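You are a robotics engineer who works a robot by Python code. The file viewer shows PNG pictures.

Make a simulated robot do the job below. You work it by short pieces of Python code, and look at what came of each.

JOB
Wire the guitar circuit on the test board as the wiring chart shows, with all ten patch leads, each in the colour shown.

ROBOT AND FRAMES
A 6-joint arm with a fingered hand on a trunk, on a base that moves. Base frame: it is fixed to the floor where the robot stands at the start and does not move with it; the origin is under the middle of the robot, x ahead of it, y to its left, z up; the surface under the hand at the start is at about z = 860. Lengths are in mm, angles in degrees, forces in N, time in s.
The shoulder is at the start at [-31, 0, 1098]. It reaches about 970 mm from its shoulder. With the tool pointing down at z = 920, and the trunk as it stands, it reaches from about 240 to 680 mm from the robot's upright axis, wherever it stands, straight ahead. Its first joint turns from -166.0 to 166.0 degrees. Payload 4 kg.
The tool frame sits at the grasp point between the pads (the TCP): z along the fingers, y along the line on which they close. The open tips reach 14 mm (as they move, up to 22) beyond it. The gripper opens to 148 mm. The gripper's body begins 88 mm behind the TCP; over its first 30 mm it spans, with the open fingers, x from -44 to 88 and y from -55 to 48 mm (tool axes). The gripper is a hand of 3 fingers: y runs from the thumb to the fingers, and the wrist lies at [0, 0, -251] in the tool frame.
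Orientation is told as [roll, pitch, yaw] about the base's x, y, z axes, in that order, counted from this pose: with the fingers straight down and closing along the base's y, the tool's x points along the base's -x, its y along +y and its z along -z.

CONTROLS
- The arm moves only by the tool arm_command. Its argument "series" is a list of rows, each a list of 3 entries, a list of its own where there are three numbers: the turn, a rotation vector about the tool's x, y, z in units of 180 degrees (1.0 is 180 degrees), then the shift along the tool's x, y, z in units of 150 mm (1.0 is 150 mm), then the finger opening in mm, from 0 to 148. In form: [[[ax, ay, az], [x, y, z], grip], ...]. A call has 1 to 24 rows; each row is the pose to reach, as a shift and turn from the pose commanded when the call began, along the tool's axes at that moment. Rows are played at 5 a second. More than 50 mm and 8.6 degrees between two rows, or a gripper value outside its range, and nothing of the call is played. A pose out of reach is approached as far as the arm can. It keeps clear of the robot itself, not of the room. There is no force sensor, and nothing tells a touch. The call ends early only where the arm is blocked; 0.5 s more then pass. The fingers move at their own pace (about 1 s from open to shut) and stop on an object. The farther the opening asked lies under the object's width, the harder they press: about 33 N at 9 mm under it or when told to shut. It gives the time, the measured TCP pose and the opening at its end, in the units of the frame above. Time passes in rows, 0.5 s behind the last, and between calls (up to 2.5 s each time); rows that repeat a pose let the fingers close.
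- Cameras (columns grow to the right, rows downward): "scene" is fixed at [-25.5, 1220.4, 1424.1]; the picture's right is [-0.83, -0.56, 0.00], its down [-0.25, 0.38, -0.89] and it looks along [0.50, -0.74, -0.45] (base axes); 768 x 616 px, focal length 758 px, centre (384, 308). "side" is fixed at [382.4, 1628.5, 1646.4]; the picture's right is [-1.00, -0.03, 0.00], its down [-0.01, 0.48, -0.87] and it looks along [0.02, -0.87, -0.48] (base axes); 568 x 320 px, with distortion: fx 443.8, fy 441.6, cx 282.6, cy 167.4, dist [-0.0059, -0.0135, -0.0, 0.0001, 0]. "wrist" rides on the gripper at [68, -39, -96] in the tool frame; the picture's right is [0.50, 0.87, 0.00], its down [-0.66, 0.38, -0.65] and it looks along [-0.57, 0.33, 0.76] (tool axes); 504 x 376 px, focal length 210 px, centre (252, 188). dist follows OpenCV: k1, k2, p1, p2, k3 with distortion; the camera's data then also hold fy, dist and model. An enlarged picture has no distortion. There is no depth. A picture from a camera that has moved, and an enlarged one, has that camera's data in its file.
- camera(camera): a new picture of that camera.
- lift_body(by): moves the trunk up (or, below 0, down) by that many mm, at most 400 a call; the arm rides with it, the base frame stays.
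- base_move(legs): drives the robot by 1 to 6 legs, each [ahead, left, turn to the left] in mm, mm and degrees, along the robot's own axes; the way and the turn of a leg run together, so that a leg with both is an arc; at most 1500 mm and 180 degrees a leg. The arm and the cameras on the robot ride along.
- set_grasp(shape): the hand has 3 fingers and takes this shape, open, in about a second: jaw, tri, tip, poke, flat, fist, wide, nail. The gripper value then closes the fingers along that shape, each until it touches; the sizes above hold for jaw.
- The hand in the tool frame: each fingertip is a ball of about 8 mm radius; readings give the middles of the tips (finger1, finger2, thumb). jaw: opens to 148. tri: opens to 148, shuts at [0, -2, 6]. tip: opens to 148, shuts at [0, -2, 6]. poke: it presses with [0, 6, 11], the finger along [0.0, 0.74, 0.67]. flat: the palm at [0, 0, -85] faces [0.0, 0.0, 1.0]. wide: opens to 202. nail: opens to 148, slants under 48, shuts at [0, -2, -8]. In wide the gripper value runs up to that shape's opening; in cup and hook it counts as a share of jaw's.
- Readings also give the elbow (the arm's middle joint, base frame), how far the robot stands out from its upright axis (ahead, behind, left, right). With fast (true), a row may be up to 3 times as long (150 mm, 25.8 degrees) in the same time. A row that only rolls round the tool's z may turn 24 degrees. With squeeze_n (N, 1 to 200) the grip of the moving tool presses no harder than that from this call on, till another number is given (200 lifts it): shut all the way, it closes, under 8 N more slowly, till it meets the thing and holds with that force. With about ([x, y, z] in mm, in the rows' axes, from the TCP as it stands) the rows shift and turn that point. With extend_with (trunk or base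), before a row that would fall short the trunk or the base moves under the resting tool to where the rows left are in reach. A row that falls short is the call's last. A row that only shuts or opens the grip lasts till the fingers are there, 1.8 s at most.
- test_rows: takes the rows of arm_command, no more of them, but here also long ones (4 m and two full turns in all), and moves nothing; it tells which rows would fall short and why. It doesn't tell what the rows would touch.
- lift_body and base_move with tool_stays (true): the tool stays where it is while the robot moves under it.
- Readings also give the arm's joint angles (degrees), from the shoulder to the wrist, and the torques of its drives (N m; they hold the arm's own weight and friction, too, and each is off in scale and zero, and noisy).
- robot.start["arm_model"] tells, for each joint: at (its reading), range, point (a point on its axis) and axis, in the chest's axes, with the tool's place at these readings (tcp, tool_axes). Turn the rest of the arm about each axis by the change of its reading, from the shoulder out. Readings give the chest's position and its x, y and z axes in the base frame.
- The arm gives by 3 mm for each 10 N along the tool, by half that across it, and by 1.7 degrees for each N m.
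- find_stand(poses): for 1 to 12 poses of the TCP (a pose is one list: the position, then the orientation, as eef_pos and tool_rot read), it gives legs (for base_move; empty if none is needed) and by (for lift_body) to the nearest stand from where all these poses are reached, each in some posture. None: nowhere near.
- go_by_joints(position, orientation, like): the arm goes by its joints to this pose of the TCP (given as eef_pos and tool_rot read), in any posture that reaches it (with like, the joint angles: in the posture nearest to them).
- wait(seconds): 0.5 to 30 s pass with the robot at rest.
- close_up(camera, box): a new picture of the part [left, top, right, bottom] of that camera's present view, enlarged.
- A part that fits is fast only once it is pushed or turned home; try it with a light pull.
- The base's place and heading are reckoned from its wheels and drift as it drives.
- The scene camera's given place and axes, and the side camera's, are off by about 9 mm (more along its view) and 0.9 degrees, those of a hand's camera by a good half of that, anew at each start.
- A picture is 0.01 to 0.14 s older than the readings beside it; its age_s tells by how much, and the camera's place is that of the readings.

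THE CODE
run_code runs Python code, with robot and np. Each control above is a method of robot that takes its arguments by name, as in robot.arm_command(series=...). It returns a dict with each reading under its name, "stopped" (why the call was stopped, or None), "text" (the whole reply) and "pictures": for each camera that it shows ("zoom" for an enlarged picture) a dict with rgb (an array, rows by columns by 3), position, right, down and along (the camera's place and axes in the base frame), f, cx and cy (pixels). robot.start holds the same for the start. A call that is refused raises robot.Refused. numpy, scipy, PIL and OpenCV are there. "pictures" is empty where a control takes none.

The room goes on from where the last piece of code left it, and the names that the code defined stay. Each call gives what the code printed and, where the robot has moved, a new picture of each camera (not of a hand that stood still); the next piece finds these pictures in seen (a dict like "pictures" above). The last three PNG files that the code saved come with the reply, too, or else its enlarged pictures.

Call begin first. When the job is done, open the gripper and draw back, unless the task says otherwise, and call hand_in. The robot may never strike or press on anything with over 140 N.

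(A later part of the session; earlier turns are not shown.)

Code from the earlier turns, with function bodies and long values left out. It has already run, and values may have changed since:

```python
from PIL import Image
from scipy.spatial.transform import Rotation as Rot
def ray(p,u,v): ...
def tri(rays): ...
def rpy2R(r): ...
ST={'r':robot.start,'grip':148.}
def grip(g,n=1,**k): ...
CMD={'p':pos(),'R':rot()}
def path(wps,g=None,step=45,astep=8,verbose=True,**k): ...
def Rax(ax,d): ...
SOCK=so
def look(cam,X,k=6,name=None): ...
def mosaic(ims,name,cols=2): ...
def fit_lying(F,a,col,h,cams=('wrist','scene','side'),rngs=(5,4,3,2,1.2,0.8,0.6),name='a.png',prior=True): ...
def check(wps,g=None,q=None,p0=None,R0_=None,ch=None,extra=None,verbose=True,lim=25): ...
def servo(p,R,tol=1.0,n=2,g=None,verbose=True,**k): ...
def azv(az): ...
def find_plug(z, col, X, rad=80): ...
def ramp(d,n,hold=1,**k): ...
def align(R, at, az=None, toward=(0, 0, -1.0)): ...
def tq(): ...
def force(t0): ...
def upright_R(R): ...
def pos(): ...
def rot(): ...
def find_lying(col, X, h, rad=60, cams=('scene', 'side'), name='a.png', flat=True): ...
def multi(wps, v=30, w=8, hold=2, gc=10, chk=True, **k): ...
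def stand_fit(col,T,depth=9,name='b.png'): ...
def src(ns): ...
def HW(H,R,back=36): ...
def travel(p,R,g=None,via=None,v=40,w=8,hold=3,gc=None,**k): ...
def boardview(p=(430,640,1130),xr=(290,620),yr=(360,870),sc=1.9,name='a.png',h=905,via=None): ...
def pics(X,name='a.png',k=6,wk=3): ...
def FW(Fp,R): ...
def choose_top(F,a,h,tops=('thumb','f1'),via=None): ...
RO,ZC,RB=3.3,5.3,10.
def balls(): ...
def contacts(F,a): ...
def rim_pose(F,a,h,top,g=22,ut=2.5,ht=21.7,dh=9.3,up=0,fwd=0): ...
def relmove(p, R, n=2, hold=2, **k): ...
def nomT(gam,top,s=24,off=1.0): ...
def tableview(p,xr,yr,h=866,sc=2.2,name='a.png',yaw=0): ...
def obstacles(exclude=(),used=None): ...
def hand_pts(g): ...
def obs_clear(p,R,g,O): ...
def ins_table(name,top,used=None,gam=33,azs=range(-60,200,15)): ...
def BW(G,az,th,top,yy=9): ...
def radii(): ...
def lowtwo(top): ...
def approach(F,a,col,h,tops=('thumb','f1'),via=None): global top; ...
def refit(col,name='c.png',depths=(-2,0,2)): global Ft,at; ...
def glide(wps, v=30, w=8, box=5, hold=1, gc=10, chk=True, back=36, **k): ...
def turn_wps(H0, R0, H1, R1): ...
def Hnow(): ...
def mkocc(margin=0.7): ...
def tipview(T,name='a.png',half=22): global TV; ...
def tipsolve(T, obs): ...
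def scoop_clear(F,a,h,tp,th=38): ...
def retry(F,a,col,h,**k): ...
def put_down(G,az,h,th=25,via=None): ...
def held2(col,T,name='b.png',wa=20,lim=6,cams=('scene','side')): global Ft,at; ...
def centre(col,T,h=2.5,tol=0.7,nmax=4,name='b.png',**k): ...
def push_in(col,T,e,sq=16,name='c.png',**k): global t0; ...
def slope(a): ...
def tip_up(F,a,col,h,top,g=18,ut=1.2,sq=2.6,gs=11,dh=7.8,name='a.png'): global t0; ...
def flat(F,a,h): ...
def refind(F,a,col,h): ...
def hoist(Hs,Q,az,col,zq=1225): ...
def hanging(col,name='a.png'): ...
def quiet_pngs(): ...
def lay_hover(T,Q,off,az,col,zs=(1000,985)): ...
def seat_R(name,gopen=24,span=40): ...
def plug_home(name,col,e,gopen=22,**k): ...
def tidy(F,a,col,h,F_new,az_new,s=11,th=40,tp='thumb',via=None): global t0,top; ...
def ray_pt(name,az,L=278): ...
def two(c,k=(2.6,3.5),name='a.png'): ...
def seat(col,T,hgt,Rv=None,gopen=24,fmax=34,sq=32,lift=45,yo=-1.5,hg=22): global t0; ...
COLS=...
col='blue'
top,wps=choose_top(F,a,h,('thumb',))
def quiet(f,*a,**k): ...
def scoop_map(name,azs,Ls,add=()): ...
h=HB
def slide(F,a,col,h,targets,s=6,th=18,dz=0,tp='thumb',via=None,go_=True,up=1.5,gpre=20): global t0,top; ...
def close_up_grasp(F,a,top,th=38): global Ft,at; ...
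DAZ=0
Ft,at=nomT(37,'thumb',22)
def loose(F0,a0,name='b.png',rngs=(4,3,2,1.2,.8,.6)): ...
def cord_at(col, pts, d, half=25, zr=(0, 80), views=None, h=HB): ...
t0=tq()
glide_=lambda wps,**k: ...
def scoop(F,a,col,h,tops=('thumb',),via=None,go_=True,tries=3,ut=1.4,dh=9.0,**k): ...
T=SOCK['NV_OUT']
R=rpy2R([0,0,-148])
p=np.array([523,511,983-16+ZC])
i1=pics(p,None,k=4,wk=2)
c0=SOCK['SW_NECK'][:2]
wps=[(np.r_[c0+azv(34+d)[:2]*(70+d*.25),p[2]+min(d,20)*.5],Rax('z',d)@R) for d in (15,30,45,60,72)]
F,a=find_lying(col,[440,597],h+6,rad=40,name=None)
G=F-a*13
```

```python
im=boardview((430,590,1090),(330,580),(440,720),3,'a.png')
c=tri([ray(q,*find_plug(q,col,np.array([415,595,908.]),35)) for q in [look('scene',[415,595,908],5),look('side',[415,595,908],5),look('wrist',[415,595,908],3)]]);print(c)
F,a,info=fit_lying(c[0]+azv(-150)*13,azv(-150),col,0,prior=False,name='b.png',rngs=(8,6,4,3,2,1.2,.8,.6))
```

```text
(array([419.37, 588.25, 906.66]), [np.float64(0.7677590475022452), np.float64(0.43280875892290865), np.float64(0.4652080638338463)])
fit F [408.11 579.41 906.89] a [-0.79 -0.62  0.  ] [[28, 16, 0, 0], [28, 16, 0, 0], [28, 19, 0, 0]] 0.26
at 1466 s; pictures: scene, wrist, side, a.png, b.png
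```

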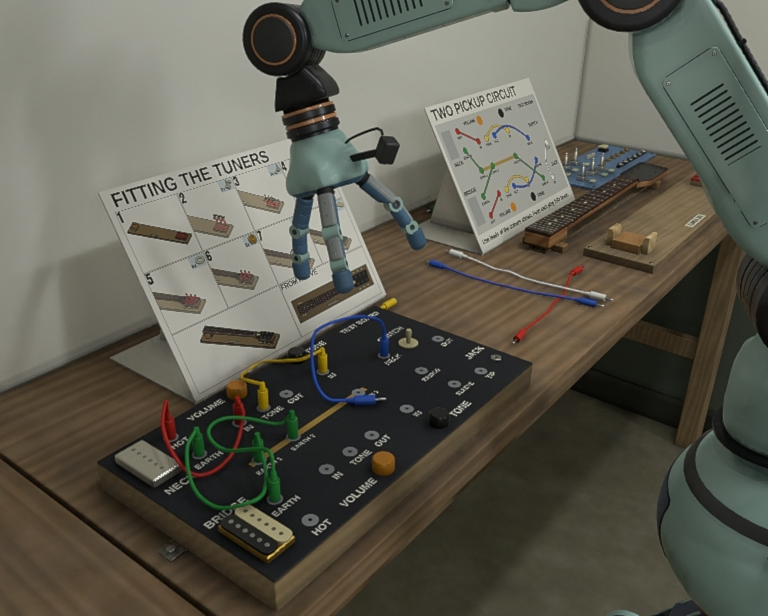

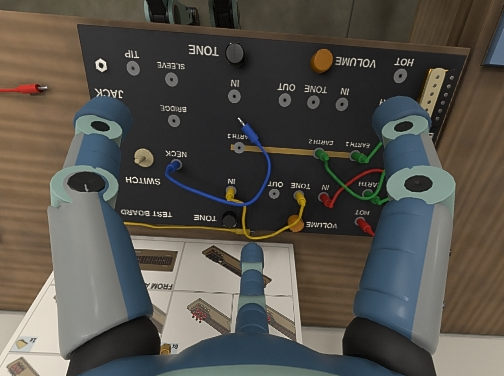

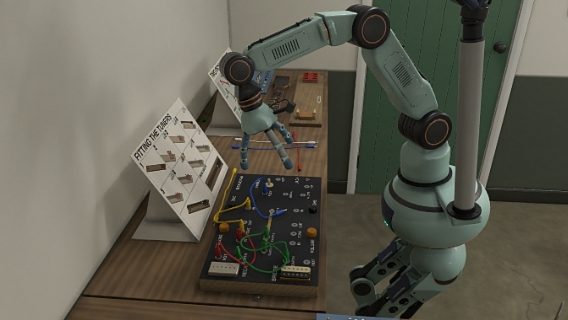

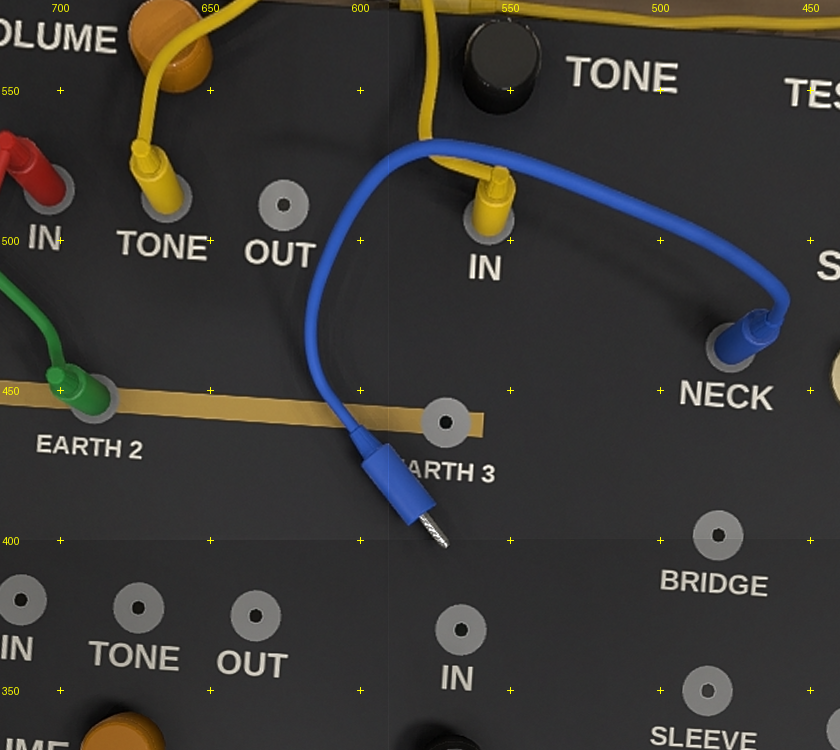

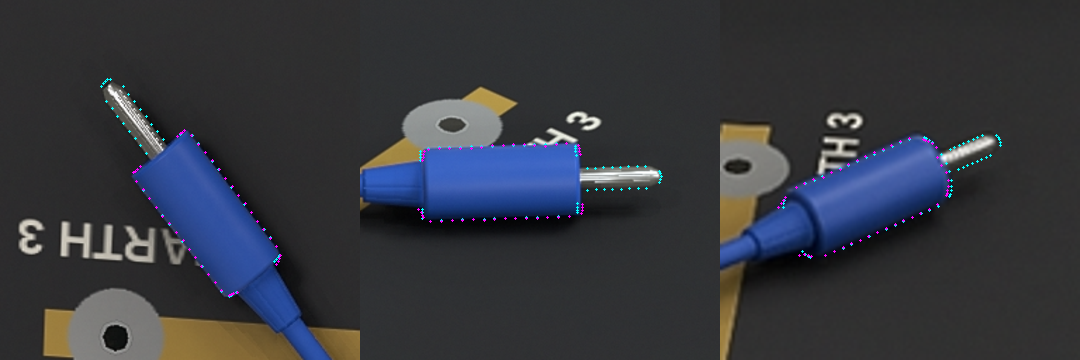

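```python
def close_up_grasp(F,a,top,th=50):
    global Ft,at
    az=np.degrees(np.arctan2(a[1],a[0]))+DAZ;d=azv(az);G=lowtwo(top).mean(0)
    multi([BW(G+[0,0,0.3]+d*1.5,az,min(th,35),top)],w=8,hold=1,chk=False,verbose=False);print('tilt1',radii(),force(t0).round(1))
    grip(8,2,squeeze_n=3);print('g8',radii());i0=pics(F-a*10,None)
    if th>37:
        G=lowtwo(top).mean(0);G[2]=max(G[2],F[2]+4.6);relmove(*BW(G+d*1.0,az,th,top,yy=8),n=2,hold=2);print('tilt2',radii(),force(t0).round(1),lowtwo(top)[:,2].round(1)-F[2]+6)
    grip(5,2,squeeze_n=5);print('g5',radii());i1=pics(F-a*10,None)
    ramp([0,0,12],2,hold=2,squeeze_n=12);print('lifted',radii())
    grip(2,2,squeeze_n=12);print('g2',radii())
    Ft,at=nomT(max(20,73-th),top,22);i2=pics(pos()+rot()@(Ft-10*at),None);mosaic(i0+i1+i2,'b.png',3)
def scoop(F,a,col,h,tops=('thumb',),via=None,go_=True,tries=3,ut=1.4,dh=9.0,thm=50,**k):
    if go_: F,a=approach(F,a,col,h,tops,via)
    for n in range(tries):
        F2,a2,st=tip_up(F,a,col,h,top,ut=ut,dh=dh,**k);print('try',n,st)
        if st=='ok':
            th=thm
            while h>880 and th>38 and quiet(scoop_clear,F,a,h,top,th)<3: th-=2
            print('tilt',th);close_up_grasp(flat(F,a,h)[0],a,top,th);r=radii();two_=np.delete(r,{'f1':0,'f2':1,'thumb':2}[top])
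            if two_.mean()>9.3: refit(col);return F,a,True
            print('empty');F2,a2=F,a
        ut+={'stuck':0.9,'slipped':-0.8,'sank':-0.3}.get(st,0)
        if st=='sank': dh+=0.7
        if st=='stuck': ramp(-flat(F,a,h)[1]*3+[0,0,1],1,hold=0)
        grip(22,1,squeeze_n=200);F,a,ok=refind(F2,a2,col,h)
        if not ok or (h>880 and scoop_clear(F,a,h,top)<3): print('stop: plug not found or no room');break
    return F,a,False
F,a=flat(F,a,h);c=scoop_clear(F,a,h,'thumb',50)
top,wps=choose_top(F,a,h,('thumb',));G=F-a*22+[0,0,5]
ok,cc,q=check(wps[-1:]+[rim_pose(F,a,h,'thumb'),BW(G,-142,50,'thumb')],g=14,q=check(wps,g=14,verbose=False)[2],p0=wps[-1][0],R0_=wps[-1][1]);print(ok,c)
```

```text
clear {}
top thumb [-26.  31.  94.  -8.  64.  -7.]
0 q [-26.  28.  92.  -7.  68.  -7.]  {}
1 q [-26.  31.  94.  -8.  64.  -7.]  {'board': 3}
2 q [-27.  55.  59. -11. 108.  -7.]  {'board': 1}
True 19
at 1466 s; pictures: none, as the robot has not moved
```

```python
F,a,ok=scoop(F,a,col,h,tries=2);print(ok);Image.new('RGB',(8,8)).save('a.png')
```

```text
top thumb [-26.  31.  94.  -8.  64.  -7.]
fit F [407.15 578.49 905.9 ] a [-0.78 -0.62 -0.  ] [[28, 13, 0, 0]] 0.07
fit F [407.44 577.67 905.9 ] a [-0.79 -0.62 -0.  ] [[16, 4, 0, 0]] 0.1
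 pressed 6.5 [[-30.3, -17.6, 11.3], [-29.8, 16.2, 10.4], [-0.4, -1.6, 19.9]]
F [407.8 579.7 906.9] slope 4.5 az -140.9 [[19, 6, 0, 0], [16, 0, 0, 0], [2, 6, 0, 0]] 0.18
  s [26.5 25.6 -1.9] dist [17.4 16.6 12.8] gaps [ 88.  79. 193.] angle to tool 69 r [16.3 16.7 16.4]
F [407.  576.5 905. ] slope 17.9 az -141.0 [[24, 7, 0, 0], [18, 8, 0, 0], [2, 7, 0, 0]] 0.15
  s [27.1 26.2  0.3] dist [18.4 15.9 14.6] gaps [ 91. 161. 108.] angle to tool 56 r [16.3 16.7 17.9]
 tipped, force 5.1
 closed 7.5 [[-24.1, -17.7, 11.6], [-24.8, 15.8, 10.0], [4.8, -1.1, 18.8]]
F [406.9 576.6 905. ] slope 18.2 az -139.7 [[20, 4, 0, 0], [16, 6, 0, 0], [1, 7, 0, 0]] 0.11
  s [26.5 25.6  0.8] dist [17.5 16.5 14.3] gaps [ 89. 162. 109.] angle to tool 55 r [15.4 16.7 17.3]
try 0 ok
tilt 50
tilt1 [14.2 14.4 14.6] [-0.6 -0.6 -3.9]
g8 [14.1 14.4 14.6]
tilt2 [13.9 13.1 14.6] [-1.7 -1.4 -5.9] [14.  14.1]
g5 [13.6 13.1 12.8]
lifted [12.4 12.6 11. ]
g2 [12.4 12.6 11. ]
F [408.3 575.7 925.5] slope 7.8 az -142.3 [[7, 7, 0, 0], [3, 5, 0, 0], [4, 6, 0, 0]] 0.25
  s [24.3 23.4 14.7] dist [15.6 13.9 16.8] gaps [ 91. 166. 104.] angle to tool 32 r [12.4 12.6 11. ]
True
at 1478 s; pictures: scene, wrist, side, b.png, c.png, a.png
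```

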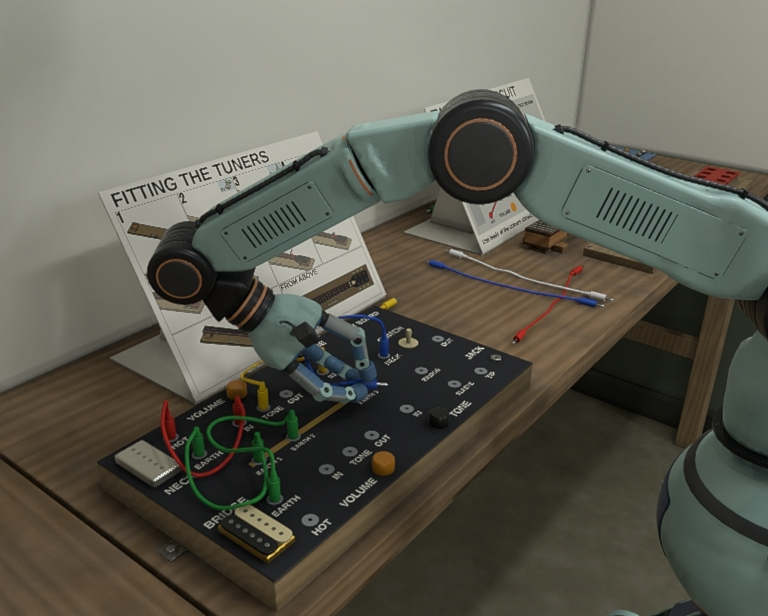

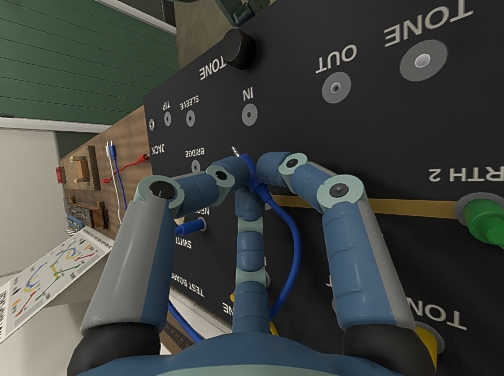

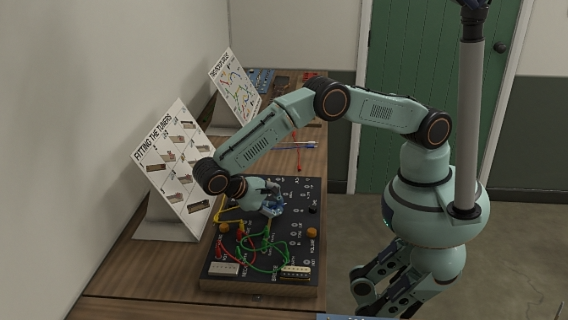

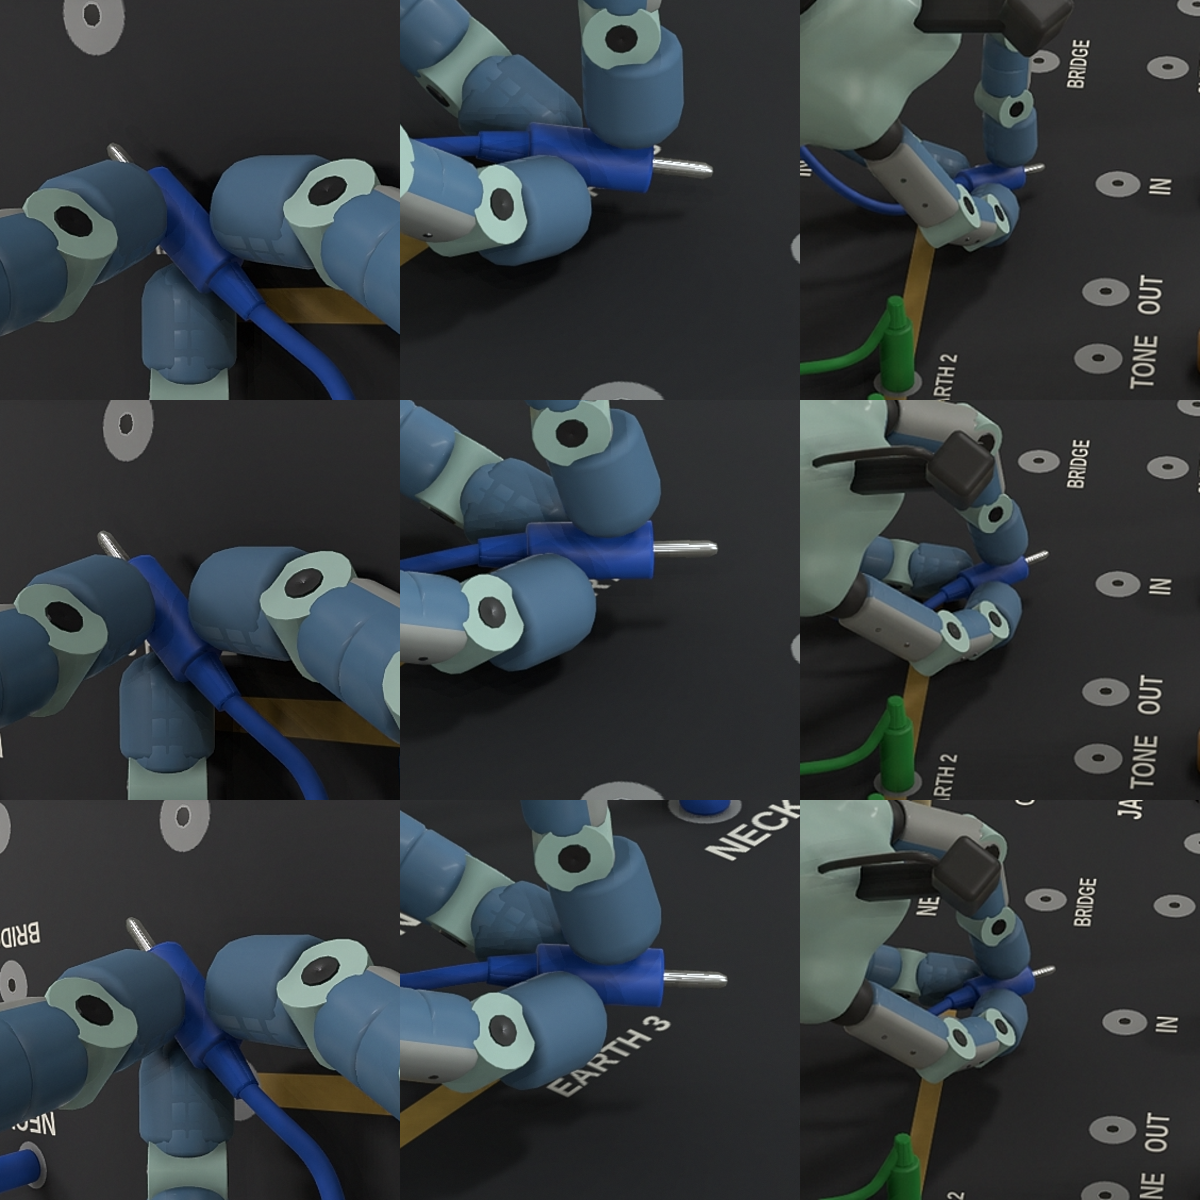

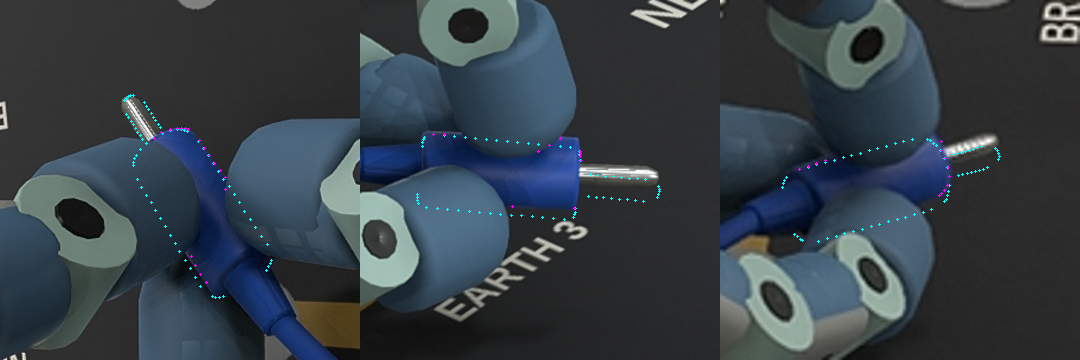

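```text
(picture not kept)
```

```python
Rv0=upright_R(rot());Ri=align(rot(),at,62);Rv1=upright_R(Ri)
wps=[HW([440,600,965],rot()),HW([470,612,998],Rv1),HW([505,620,990],Ri)]
ok,c,q=check(wps+[FW(T+[0,0,25.7],Ri)],g=10);print(ok)
if ok:
    glide(wps,v=22,w=8,box=2,hold=1,squeeze_n=12);print(radii());two([490,570,940]);refit(col)
```

```text
0 q [-27.  52.  56. -11. 113.  -8.] {'j5'} {}
1 q [-24.  20.  96.  -4.  55. -36.]  {}
2 q [-12.  17. 111.  49.  30. -91.]  {}
3 q [-12.  21. 110.  53.  28. -95.]  {}
False
at 1478 s; pictures: none, as the robot has not moved
```

```python
def mixR(Ra,Rb,u): return Ra@Rot.from_rotvec(Rot.from_matrix(Ra.T@Rb).as_rotvec()*u).as_matrix()
wps=[HW([442,602,965],mixR(rot(),Rv0,.3)),HW([470,612,998],Rv1),HW([505,620,990],Ri)]
ok,c,q=check(wps+[FW(T+[0,0,25.7],Ri)],g=10);print(ok)
if ok:
    glide(wps,v=22,w=8,box=2,hold=1,squeeze_n=12);print(radii());two([490,570,940]);refit(col)
```

```text
0 q [-27.  41.  71.  -9.  94.  -7.]  {}
1 q [-24.  20.  96.  -4.  55. -36.]  {}
2 q [-12.  17. 111.  49.  30. -91.]  {}
3 q [-12.  21. 110.  53.  28. -95.]  {}
True
[11.7 12.   9.5]
F [504.9 620.6 955.5] slope 88.3 az -148.6 [[9, 7, 0, 0], [4, 13, 0, 0], [4, 3, 0, 0]] 0.19
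  s [22.2 22.9 13.5] dist [13.9 14.6 14.9] gaps [169.  97.  94.] angle to tool 34 r [11.7 12.   9.5]
at 1482 s; pictures: scene, wrist, side, a.png, c.png
```

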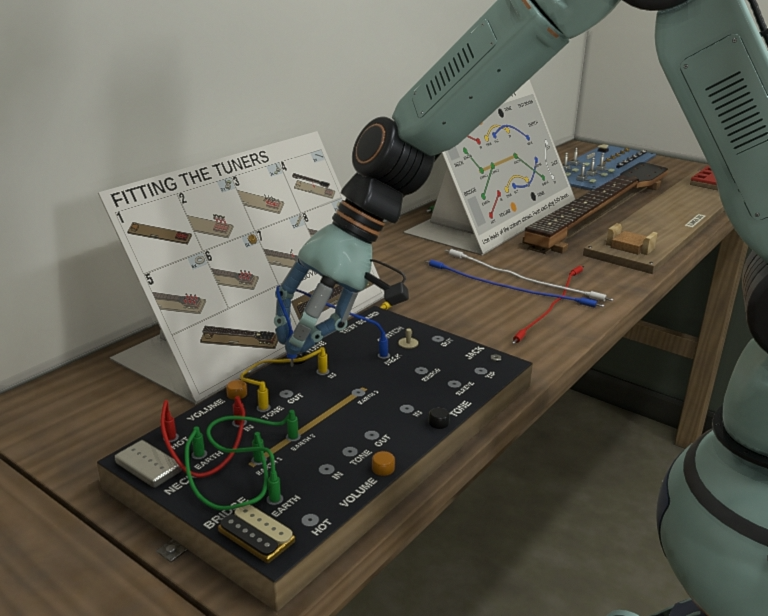

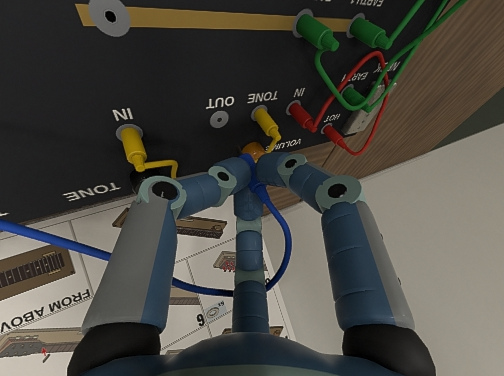

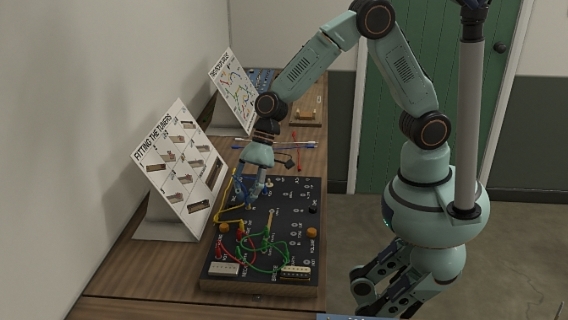

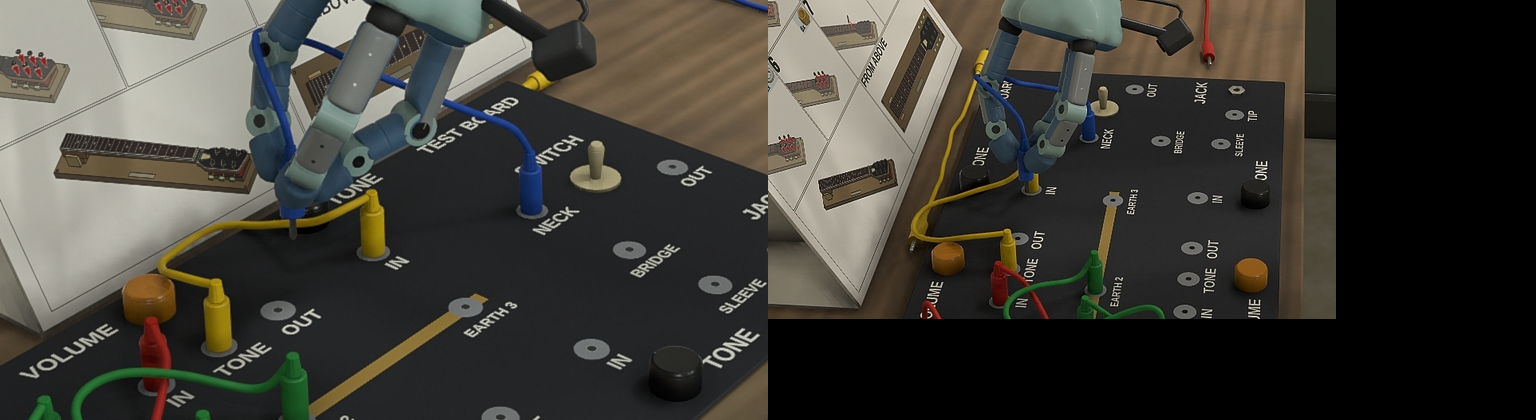

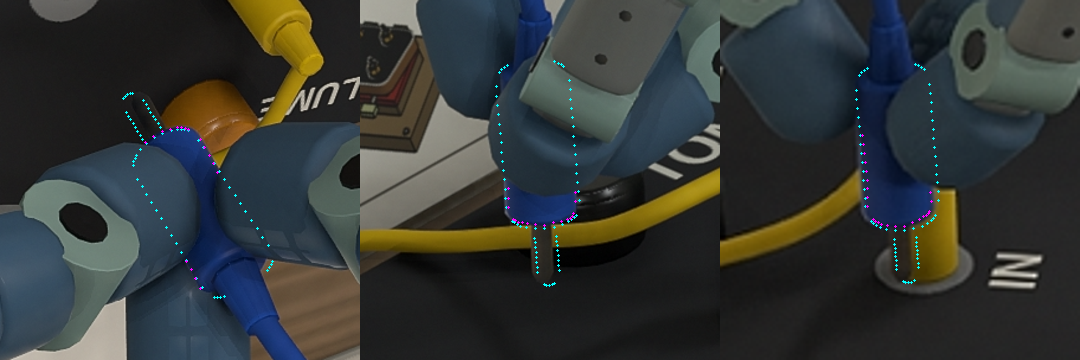

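```python
def knuck(p,R,g=8):
    hs=hand_pts(g);return p+hs[[5,15,25],:3]@R.T
A_=SOCK['SW_NECK']+[0,0,55]
print('now',np.linalg.norm(knuck(pos(),rot())-A_,axis=1).round())
Ri=align(rot(),at,62);p,R=FW(T+[0,0,10],Ri)
def raise_pose(p,R,ang,top_=None):
    # turn the hand toward upright about the line through the two rear fingertips
    it={'f1':0,'f2':1,'thumb':2}[top_ or top];Bt=np.delete((balls()-pos())@rot(),it,0).mean(0);C=p+R@Bt
    ax=np.cross(R[:,2],[0,0,-1.]);dR=Rot.from_rotvec(ax/np.linalg.norm(ax)*np.radians(ang)).as_matrix();return C+dR@(p-C),dR@R
for ang in (0,10,20,30):
    p2,R2=raise_pose(p,R,ang);print(ang,np.linalg.norm(knuck(p2,R2)-A_,axis=1).round(),{k:round(v) for k,v in obs_clear(p2-[0,0,10],R2,8,obstacles(['NV_OUT'])).items() if v<20})
glide([FW(T+[0,0,25.7],Ri)],v=14,box=2,hold=2)
F,a,e,ok=centre(col,T);print(ok,e,radii())
```

```text
now [172. 157.  97.]
0 [161. 150.  96.] {'NT_IN': 9, 'NV_TONE': 18}
10 [169. 159.  98.] {'NT_IN': 11, 'NV_TONE': 18}
20 [177. 167. 103.] {'NT_IN': 16, 'NV_TONE': 18}
30 [184. 175. 110.] {'NV_TONE': 16}
tip-hole [ 2.  -1.4 11.9] a [ 0.02  0.01 -1.  ] [17 25] 0.07 sd [0.2  0.48 0.13] shift [-0.5  0.8 -0.5] 
tip-hole [0.8 0.6 3. ] a [ 0.04  0.01 -1.  ] [17 24] 0.09 sd [0.2  0.15 0.11] shift [ 1.5 -1.  -0.1] 
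tip-hole [-0.   0.   3.1] a [ 0.04  0.01 -1.  ] [17 26] 0.13 sd [0.12 0.15 0.11] shift [-1.9  0.7 -0.2] 
True [-0.01  0.05  3.06] [11.7 12.   9.5]
at 1485 s; pictures: scene, wrist, side, b.png
```

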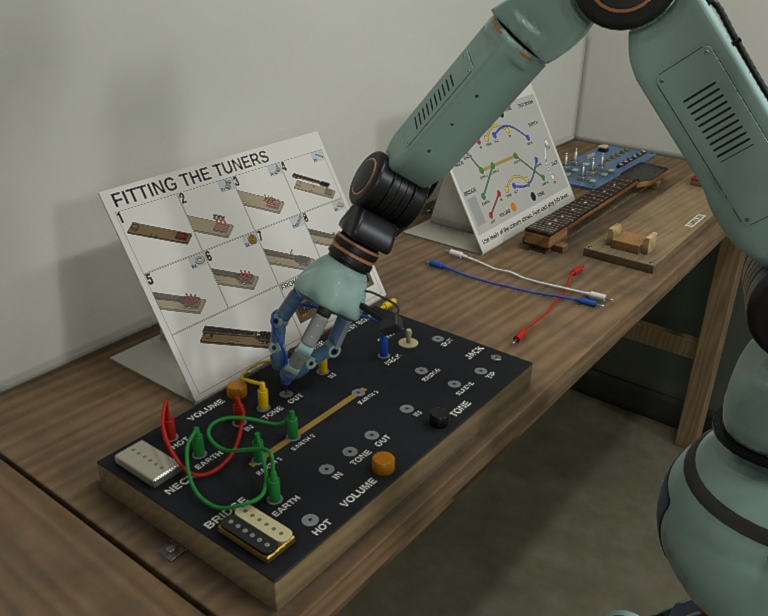

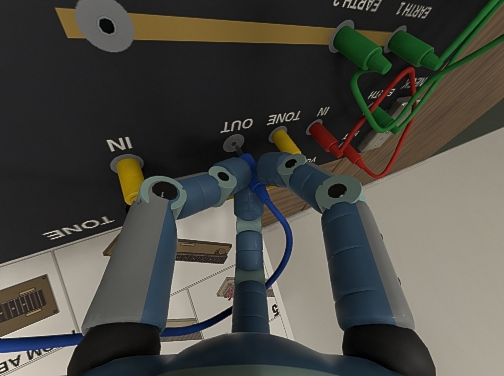

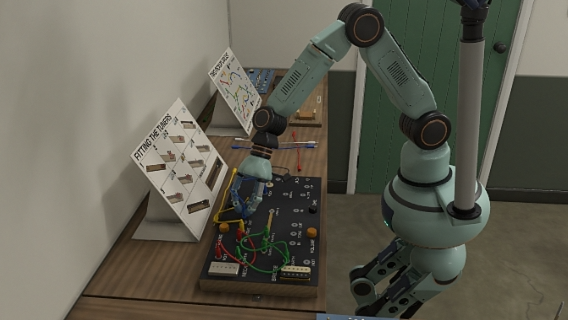

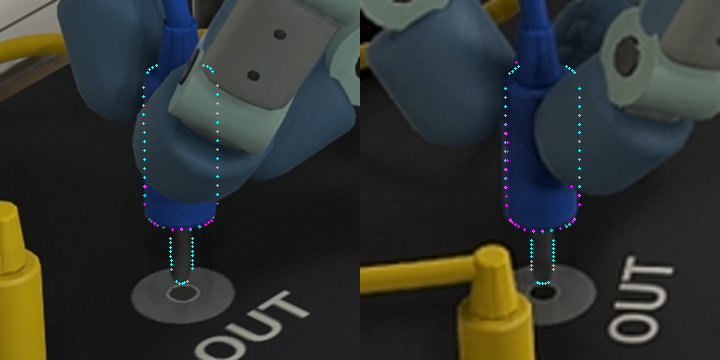

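```python
t0=tq();ramp([0,0,-e[2]-4.2],2,hold=1);F,a,e=loose(pos()+rot()@Ft,rot()@at,name='a.png');print(force(t0).round(1));s,gp=contacts(F,a)
if e[2]<-2:
    p2,R2=raise_pose(CMD['p'],CMD['R'],10);path([(CMD['p']+(p2-CMD['p'])*u,mixR(CMD['R'],R2,u)) for u in (.33,.66,1,1,1)],verbose=False)
    F,a,e=loose(F,a);print(force(t0).round(1));s,gp=contacts(F,a)
```

```text
tip-hole [ 0.3  0.3 -3.4] a [ 0.02  0.03 -1.  ] [16 24 17] 0.14 [11.7 12.   9.5]
[ 0.1 -0.3  2.6]
  s [21.5 22.1 13.5] dist [12.8 16.1 13.7] gaps [ 97. 107. 156.] angle to tool 31 r [11.7 12.   9.5]
tip-hole [-0.2  1.7 -2.4] a [ 0.03  0.02 -1.  ] [15 25 17] 0.24 [12.4 12.   9.5]
[-0.3  0.1  3. ]
  s [21.4 21.4 16. ] dist [13.  16.4 14.7] gaps [146.  97. 117.] angle to tool 22 r [12.4 12.   9.5]
at 1487 s; pictures: scene, wrist, side, a.png, b.png
```

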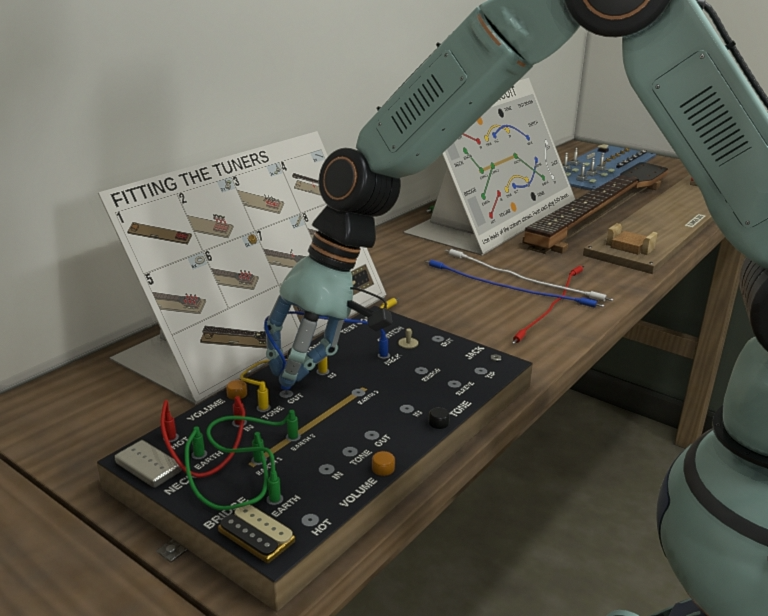

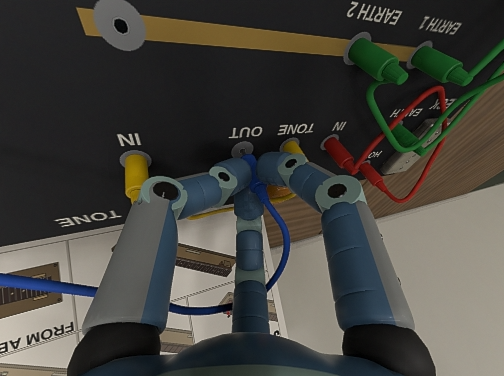

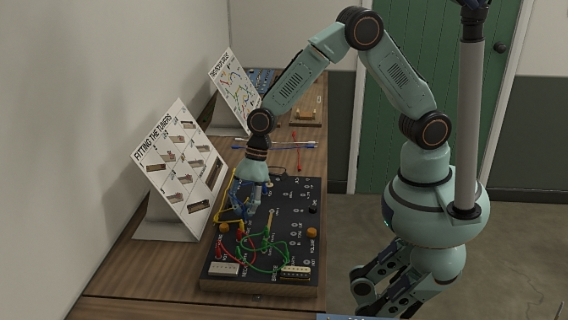

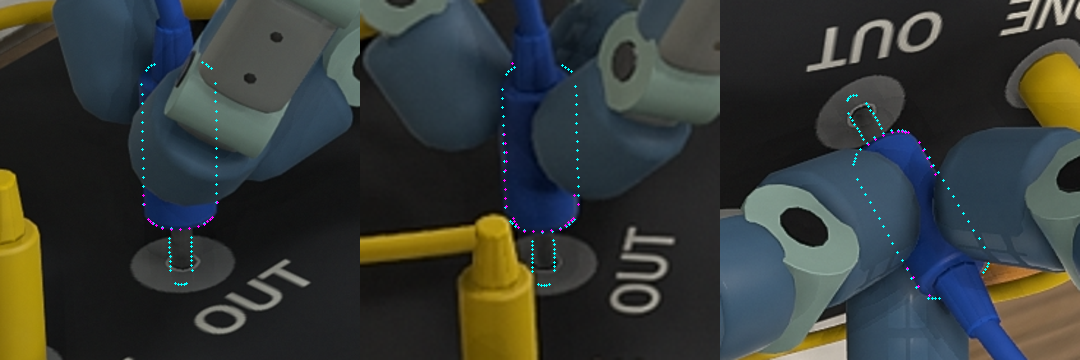

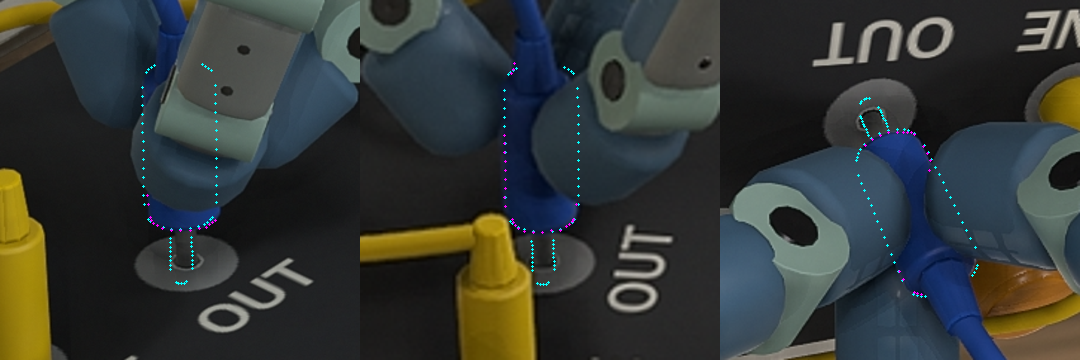

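```python
def lever(ang):
    p2,R2=raise_pose(CMD['p'],CMD['R'],ang);n=int(np.ceil(ang/4))
    path([(CMD['p']+(p2-CMD['p'])*u,mixR(CMD['R'],R2,u)) for u in list(np.arange(1,n+1)/n)+[1]],verbose=False)
def press(col,T,hgt,sq=30,fmax=34,nmax=9):
    global t0
    grip(0,1,squeeze_n=sq);z0=pos()[2]-hgt;last=False;as_=np.array([0,0,-1.])
    for i in range(nmax):
        step=1.5 if last else 5. if hgt>5 else 3.5 if hgt>2 else 2.5;lat=as_[:2]*18 if np.linalg.norm(as_[:2])>0.045 and hgt>1.5 else np.zeros(2)
        ramp(np.r_[lat,-step],2,hold=0);f=force(t0);Fs,as_,info=stand_fit(col,T,13.7-max(0,hgt-step*.6),name='c.png');hgt=max(0,Fs[2]-T[2]);slip=z0-(pos()[2]-hgt)
        print('   force',f.round(1),'slip %.1f'%slip,radii())
        if last or f[2]>fmax or slip>7 or np.linalg.norm(as_[:2])>0.15: break
        if hgt<0.45:
            if f[2]>20: break
            last=True
    return hgt,f
def pull_off(col,T,hgt,f,gopen=26,lift=45):
    ramp([0,0,f[2]*0.3],2,hold=1)
    if hgt<0.7:
        for i in range(5):
            f=force(t0);print('   pull',f[2].round(1),end='')
            if f[2]<-2.5: break
            ramp([0,0,np.clip((f[2]+3.5)*0.3,0.8,2.5)],1,hold=1)
        print();stand_fit(col,T,13.7,name=None);ramp([0,0,-1],1,hold=0)
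    grip(gopen,2);ramp([0,0,lift],4,hold=0)
    return stand_fit(col,T,13.7-hgt,name='a.png')
lever(9);F,a,e=loose(F,a,name='a.png');print(force(t0).round(1));s,gp=contacts(F,a)
hgt,f=press(col,T,13.7+e[2])
```

```text
tip-hole [-0.6  1.3 -2.5] a [ 0.    0.01 -1.  ] [14 20 15] 0.22 [12.4 10.2  8.4]
[-0.7  0.3 -0.9]
  s [20.5 20.3 16.8] dist [13.3 14.8 13.7] gaps [ 93. 117. 150.] angle to tool 14 r [12.4 10.2  8.4]
  standing: front height 10.35 a [-0.19 -0.33 -0.93] [[16, 15, 0, 0], [12, 16, 0, 0]] 0.42
   force [ 0.1 -0.6  2.7] slip 4.5 [9.7 8.8 2.1]
at 1490 s; pictures: scene, wrist, side, a.png, c.png
```

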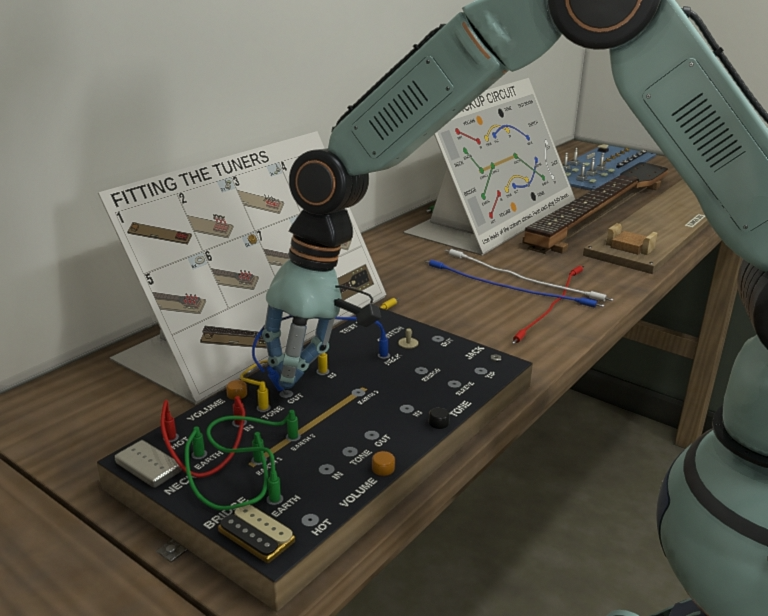

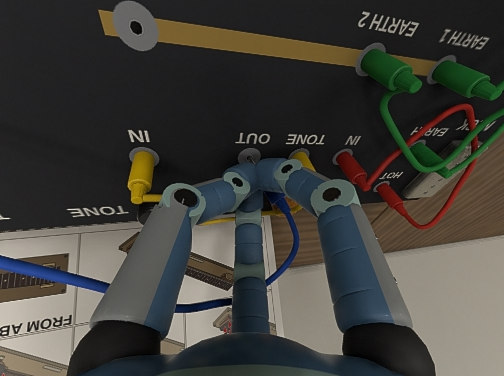

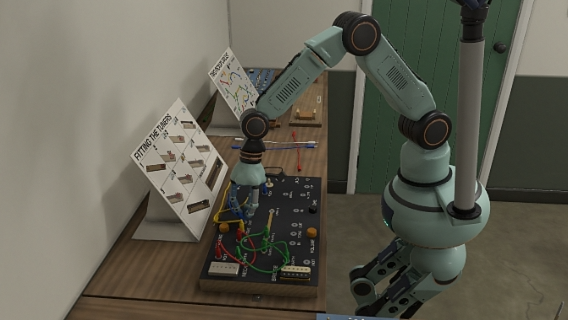

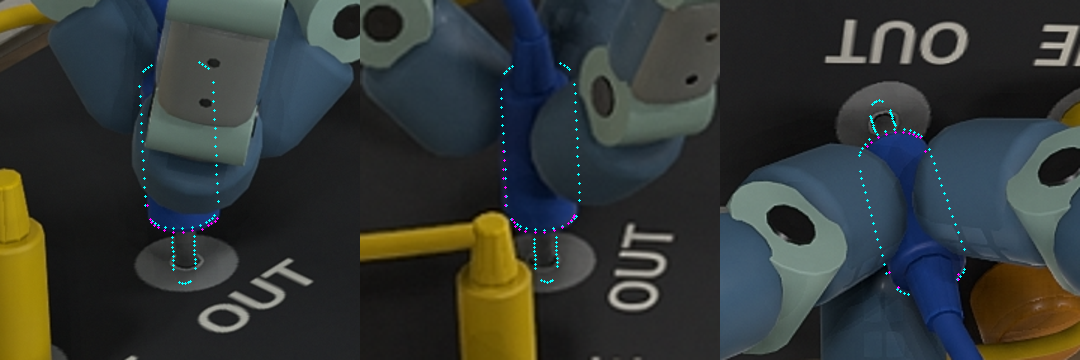

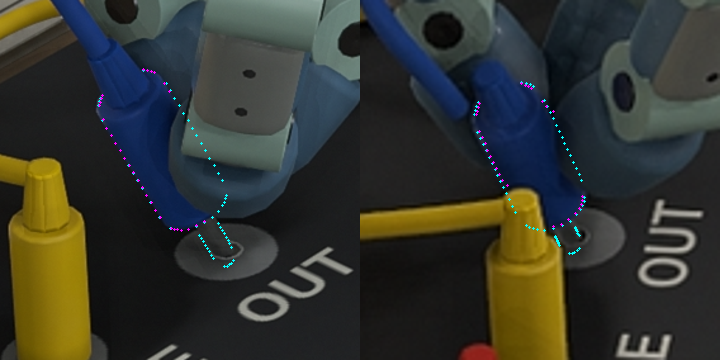

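```python
mosaic(pics(T+[5,5,15],None,k=6,wk=2.5),'a.png',3);print(radii())
```

```text
[9.7 8.8 2.1]
at 1492 s; pictures: a.png
```

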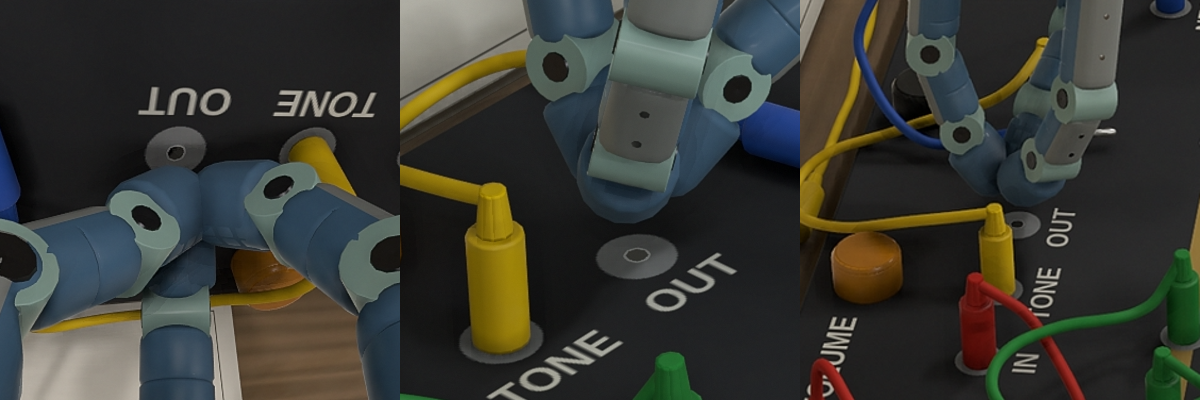

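```python
ramp([0,5,75],4,hold=0);multi([(CMD['p']+[-20,0,40],upright_R(CMD['R']))],hold=0,verbose=False,g=20,squeeze_n=200)
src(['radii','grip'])
for g in (16,13,10,7,4,0):
    grip(g,3,squeeze_n=200);print(g,radii(),ST['r'].get('opening',ST['r'].get('gripper')),np.round(ST['r']['fingertips'],1).tolist())
im=boardview((460,570,1100),(360,640),(420,720),2.8,'a.png');two([500,560,930],k=(3.5,4.5),name='b.png')
print(ST['r'].keys())
```

```text
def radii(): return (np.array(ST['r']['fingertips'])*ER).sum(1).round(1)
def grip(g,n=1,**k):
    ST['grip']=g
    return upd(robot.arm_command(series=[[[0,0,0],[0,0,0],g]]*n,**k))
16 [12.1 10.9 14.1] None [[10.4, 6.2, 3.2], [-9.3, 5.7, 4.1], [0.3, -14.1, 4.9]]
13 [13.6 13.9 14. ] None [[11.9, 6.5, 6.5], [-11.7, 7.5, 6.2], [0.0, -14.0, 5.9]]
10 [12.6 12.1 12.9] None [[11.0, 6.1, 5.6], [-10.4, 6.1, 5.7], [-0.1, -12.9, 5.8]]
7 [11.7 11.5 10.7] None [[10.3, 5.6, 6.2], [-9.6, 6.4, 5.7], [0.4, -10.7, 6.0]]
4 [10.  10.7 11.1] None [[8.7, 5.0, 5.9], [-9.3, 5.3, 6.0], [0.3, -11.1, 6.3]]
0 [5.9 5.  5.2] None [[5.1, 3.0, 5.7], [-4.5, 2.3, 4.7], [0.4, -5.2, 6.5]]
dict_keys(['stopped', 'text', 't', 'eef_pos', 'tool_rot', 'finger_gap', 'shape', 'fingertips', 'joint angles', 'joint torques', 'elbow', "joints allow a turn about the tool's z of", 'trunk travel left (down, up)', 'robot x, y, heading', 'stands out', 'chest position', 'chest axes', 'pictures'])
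at 1502 s; pictures: scene, wrist, side, a.png, b.png
```

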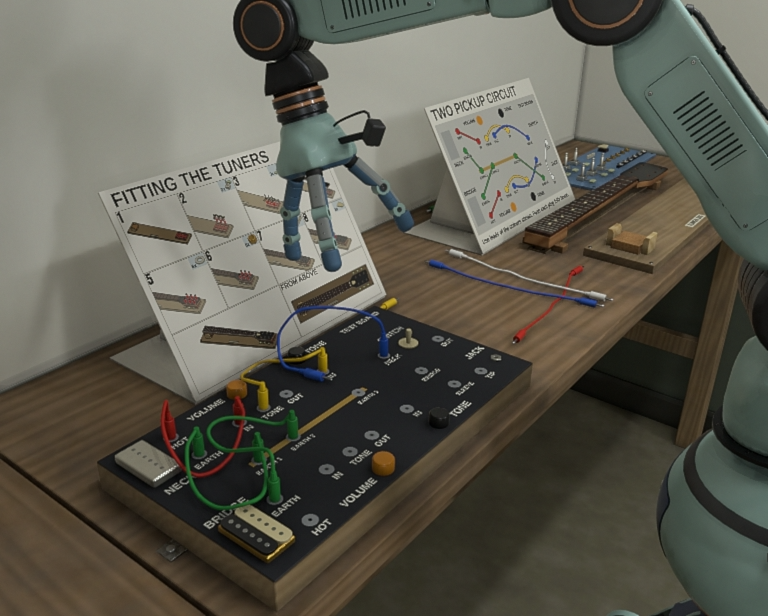

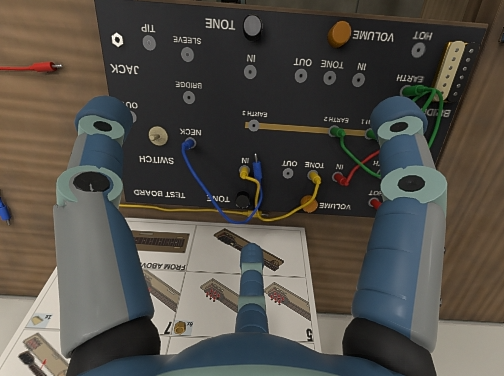

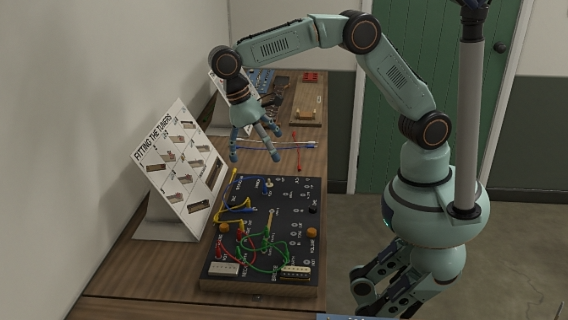

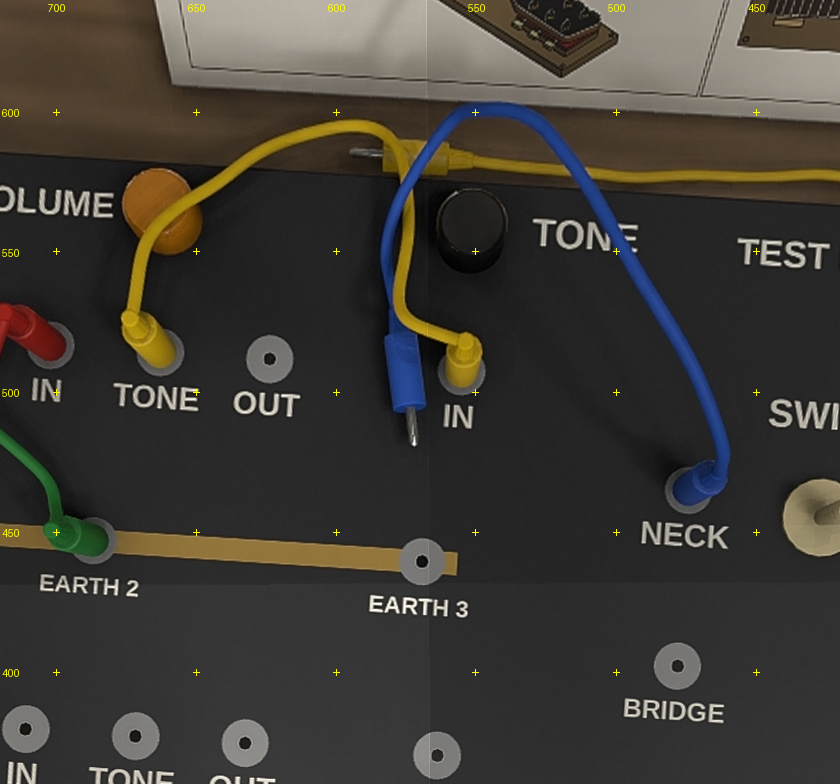

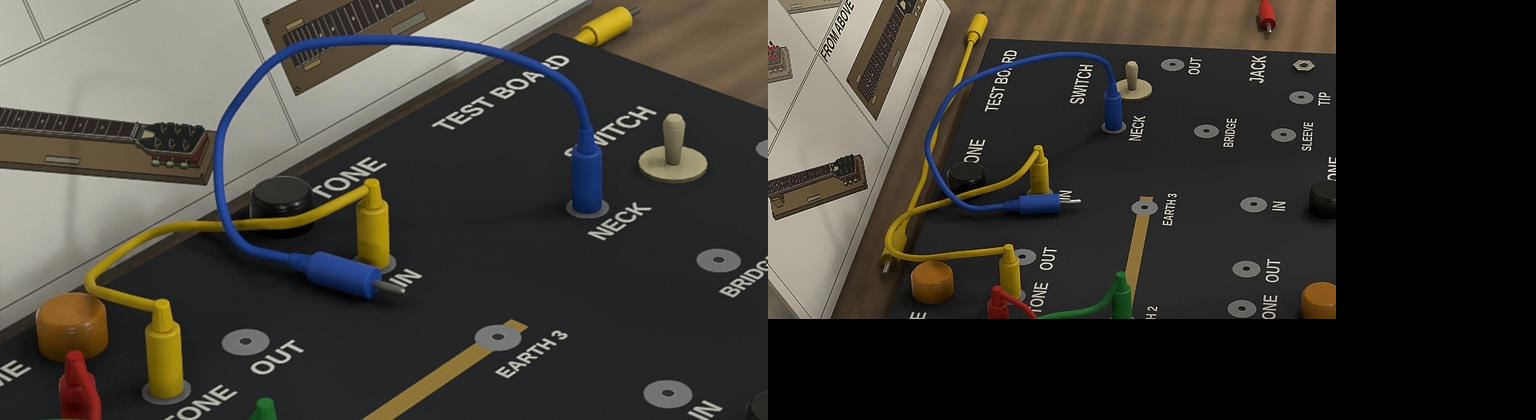

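```python
C=cord_at('blue',[(510,500),(535,515)],azv(35),half=35,zr=(0,110))
Pc=(C[0]+C[1])/2;azc=np.degrees(np.arctan2(*(C[1]-C[0])[1::-1]));print(Pc,azc)
R=rpy2R([0,0,azc-180]);p=Pc+[0,0,-16+ZC]+azv(azc-90)*2
print(min(obs_clear(p,R,44,obstacles()).values()))
travel(p+[0,0,60],R,g=44,squeeze_n=200,hold=3);servo(p+[0,0,60],R,verbose=False);ramp([0,0,-60],4,hold=1)
grip(0,3,squeeze_n=12);print(radii());i1=pics(p,None,k=4,wk=2)
c0=SOCK['SW_NECK'][:2];r0=np.linalg.norm(p[:2]-c0);az0=np.degrees(np.arctan2(*(p[:2]-c0)[::-1]))
wps=[(np.r_[c0+azv(az0+d)[:2]*(r0+d*.35),p[2]+min(d,20)*.5],Rax('z',d)@R) for d in (15,30,45,60,76)]
multi(wps,v=10,w=6,hold=4,verbose=False);mosaic(i1,'b.png',3);two([430,580,930],k=(3,4))
```

```text
[507.5 503.6 972.9] score 0.93 spread [0.8 1.2 1.1]
[532.5 518.5 974. ] score 0.92 spread [0.9 1.2 1.3]
[520.01 511.05 973.43] 30.78155765583283
14.435961381635774
[7.9 6.9 4.6]
at 1516 s; pictures: scene, wrist, side, b.png, a.png
```

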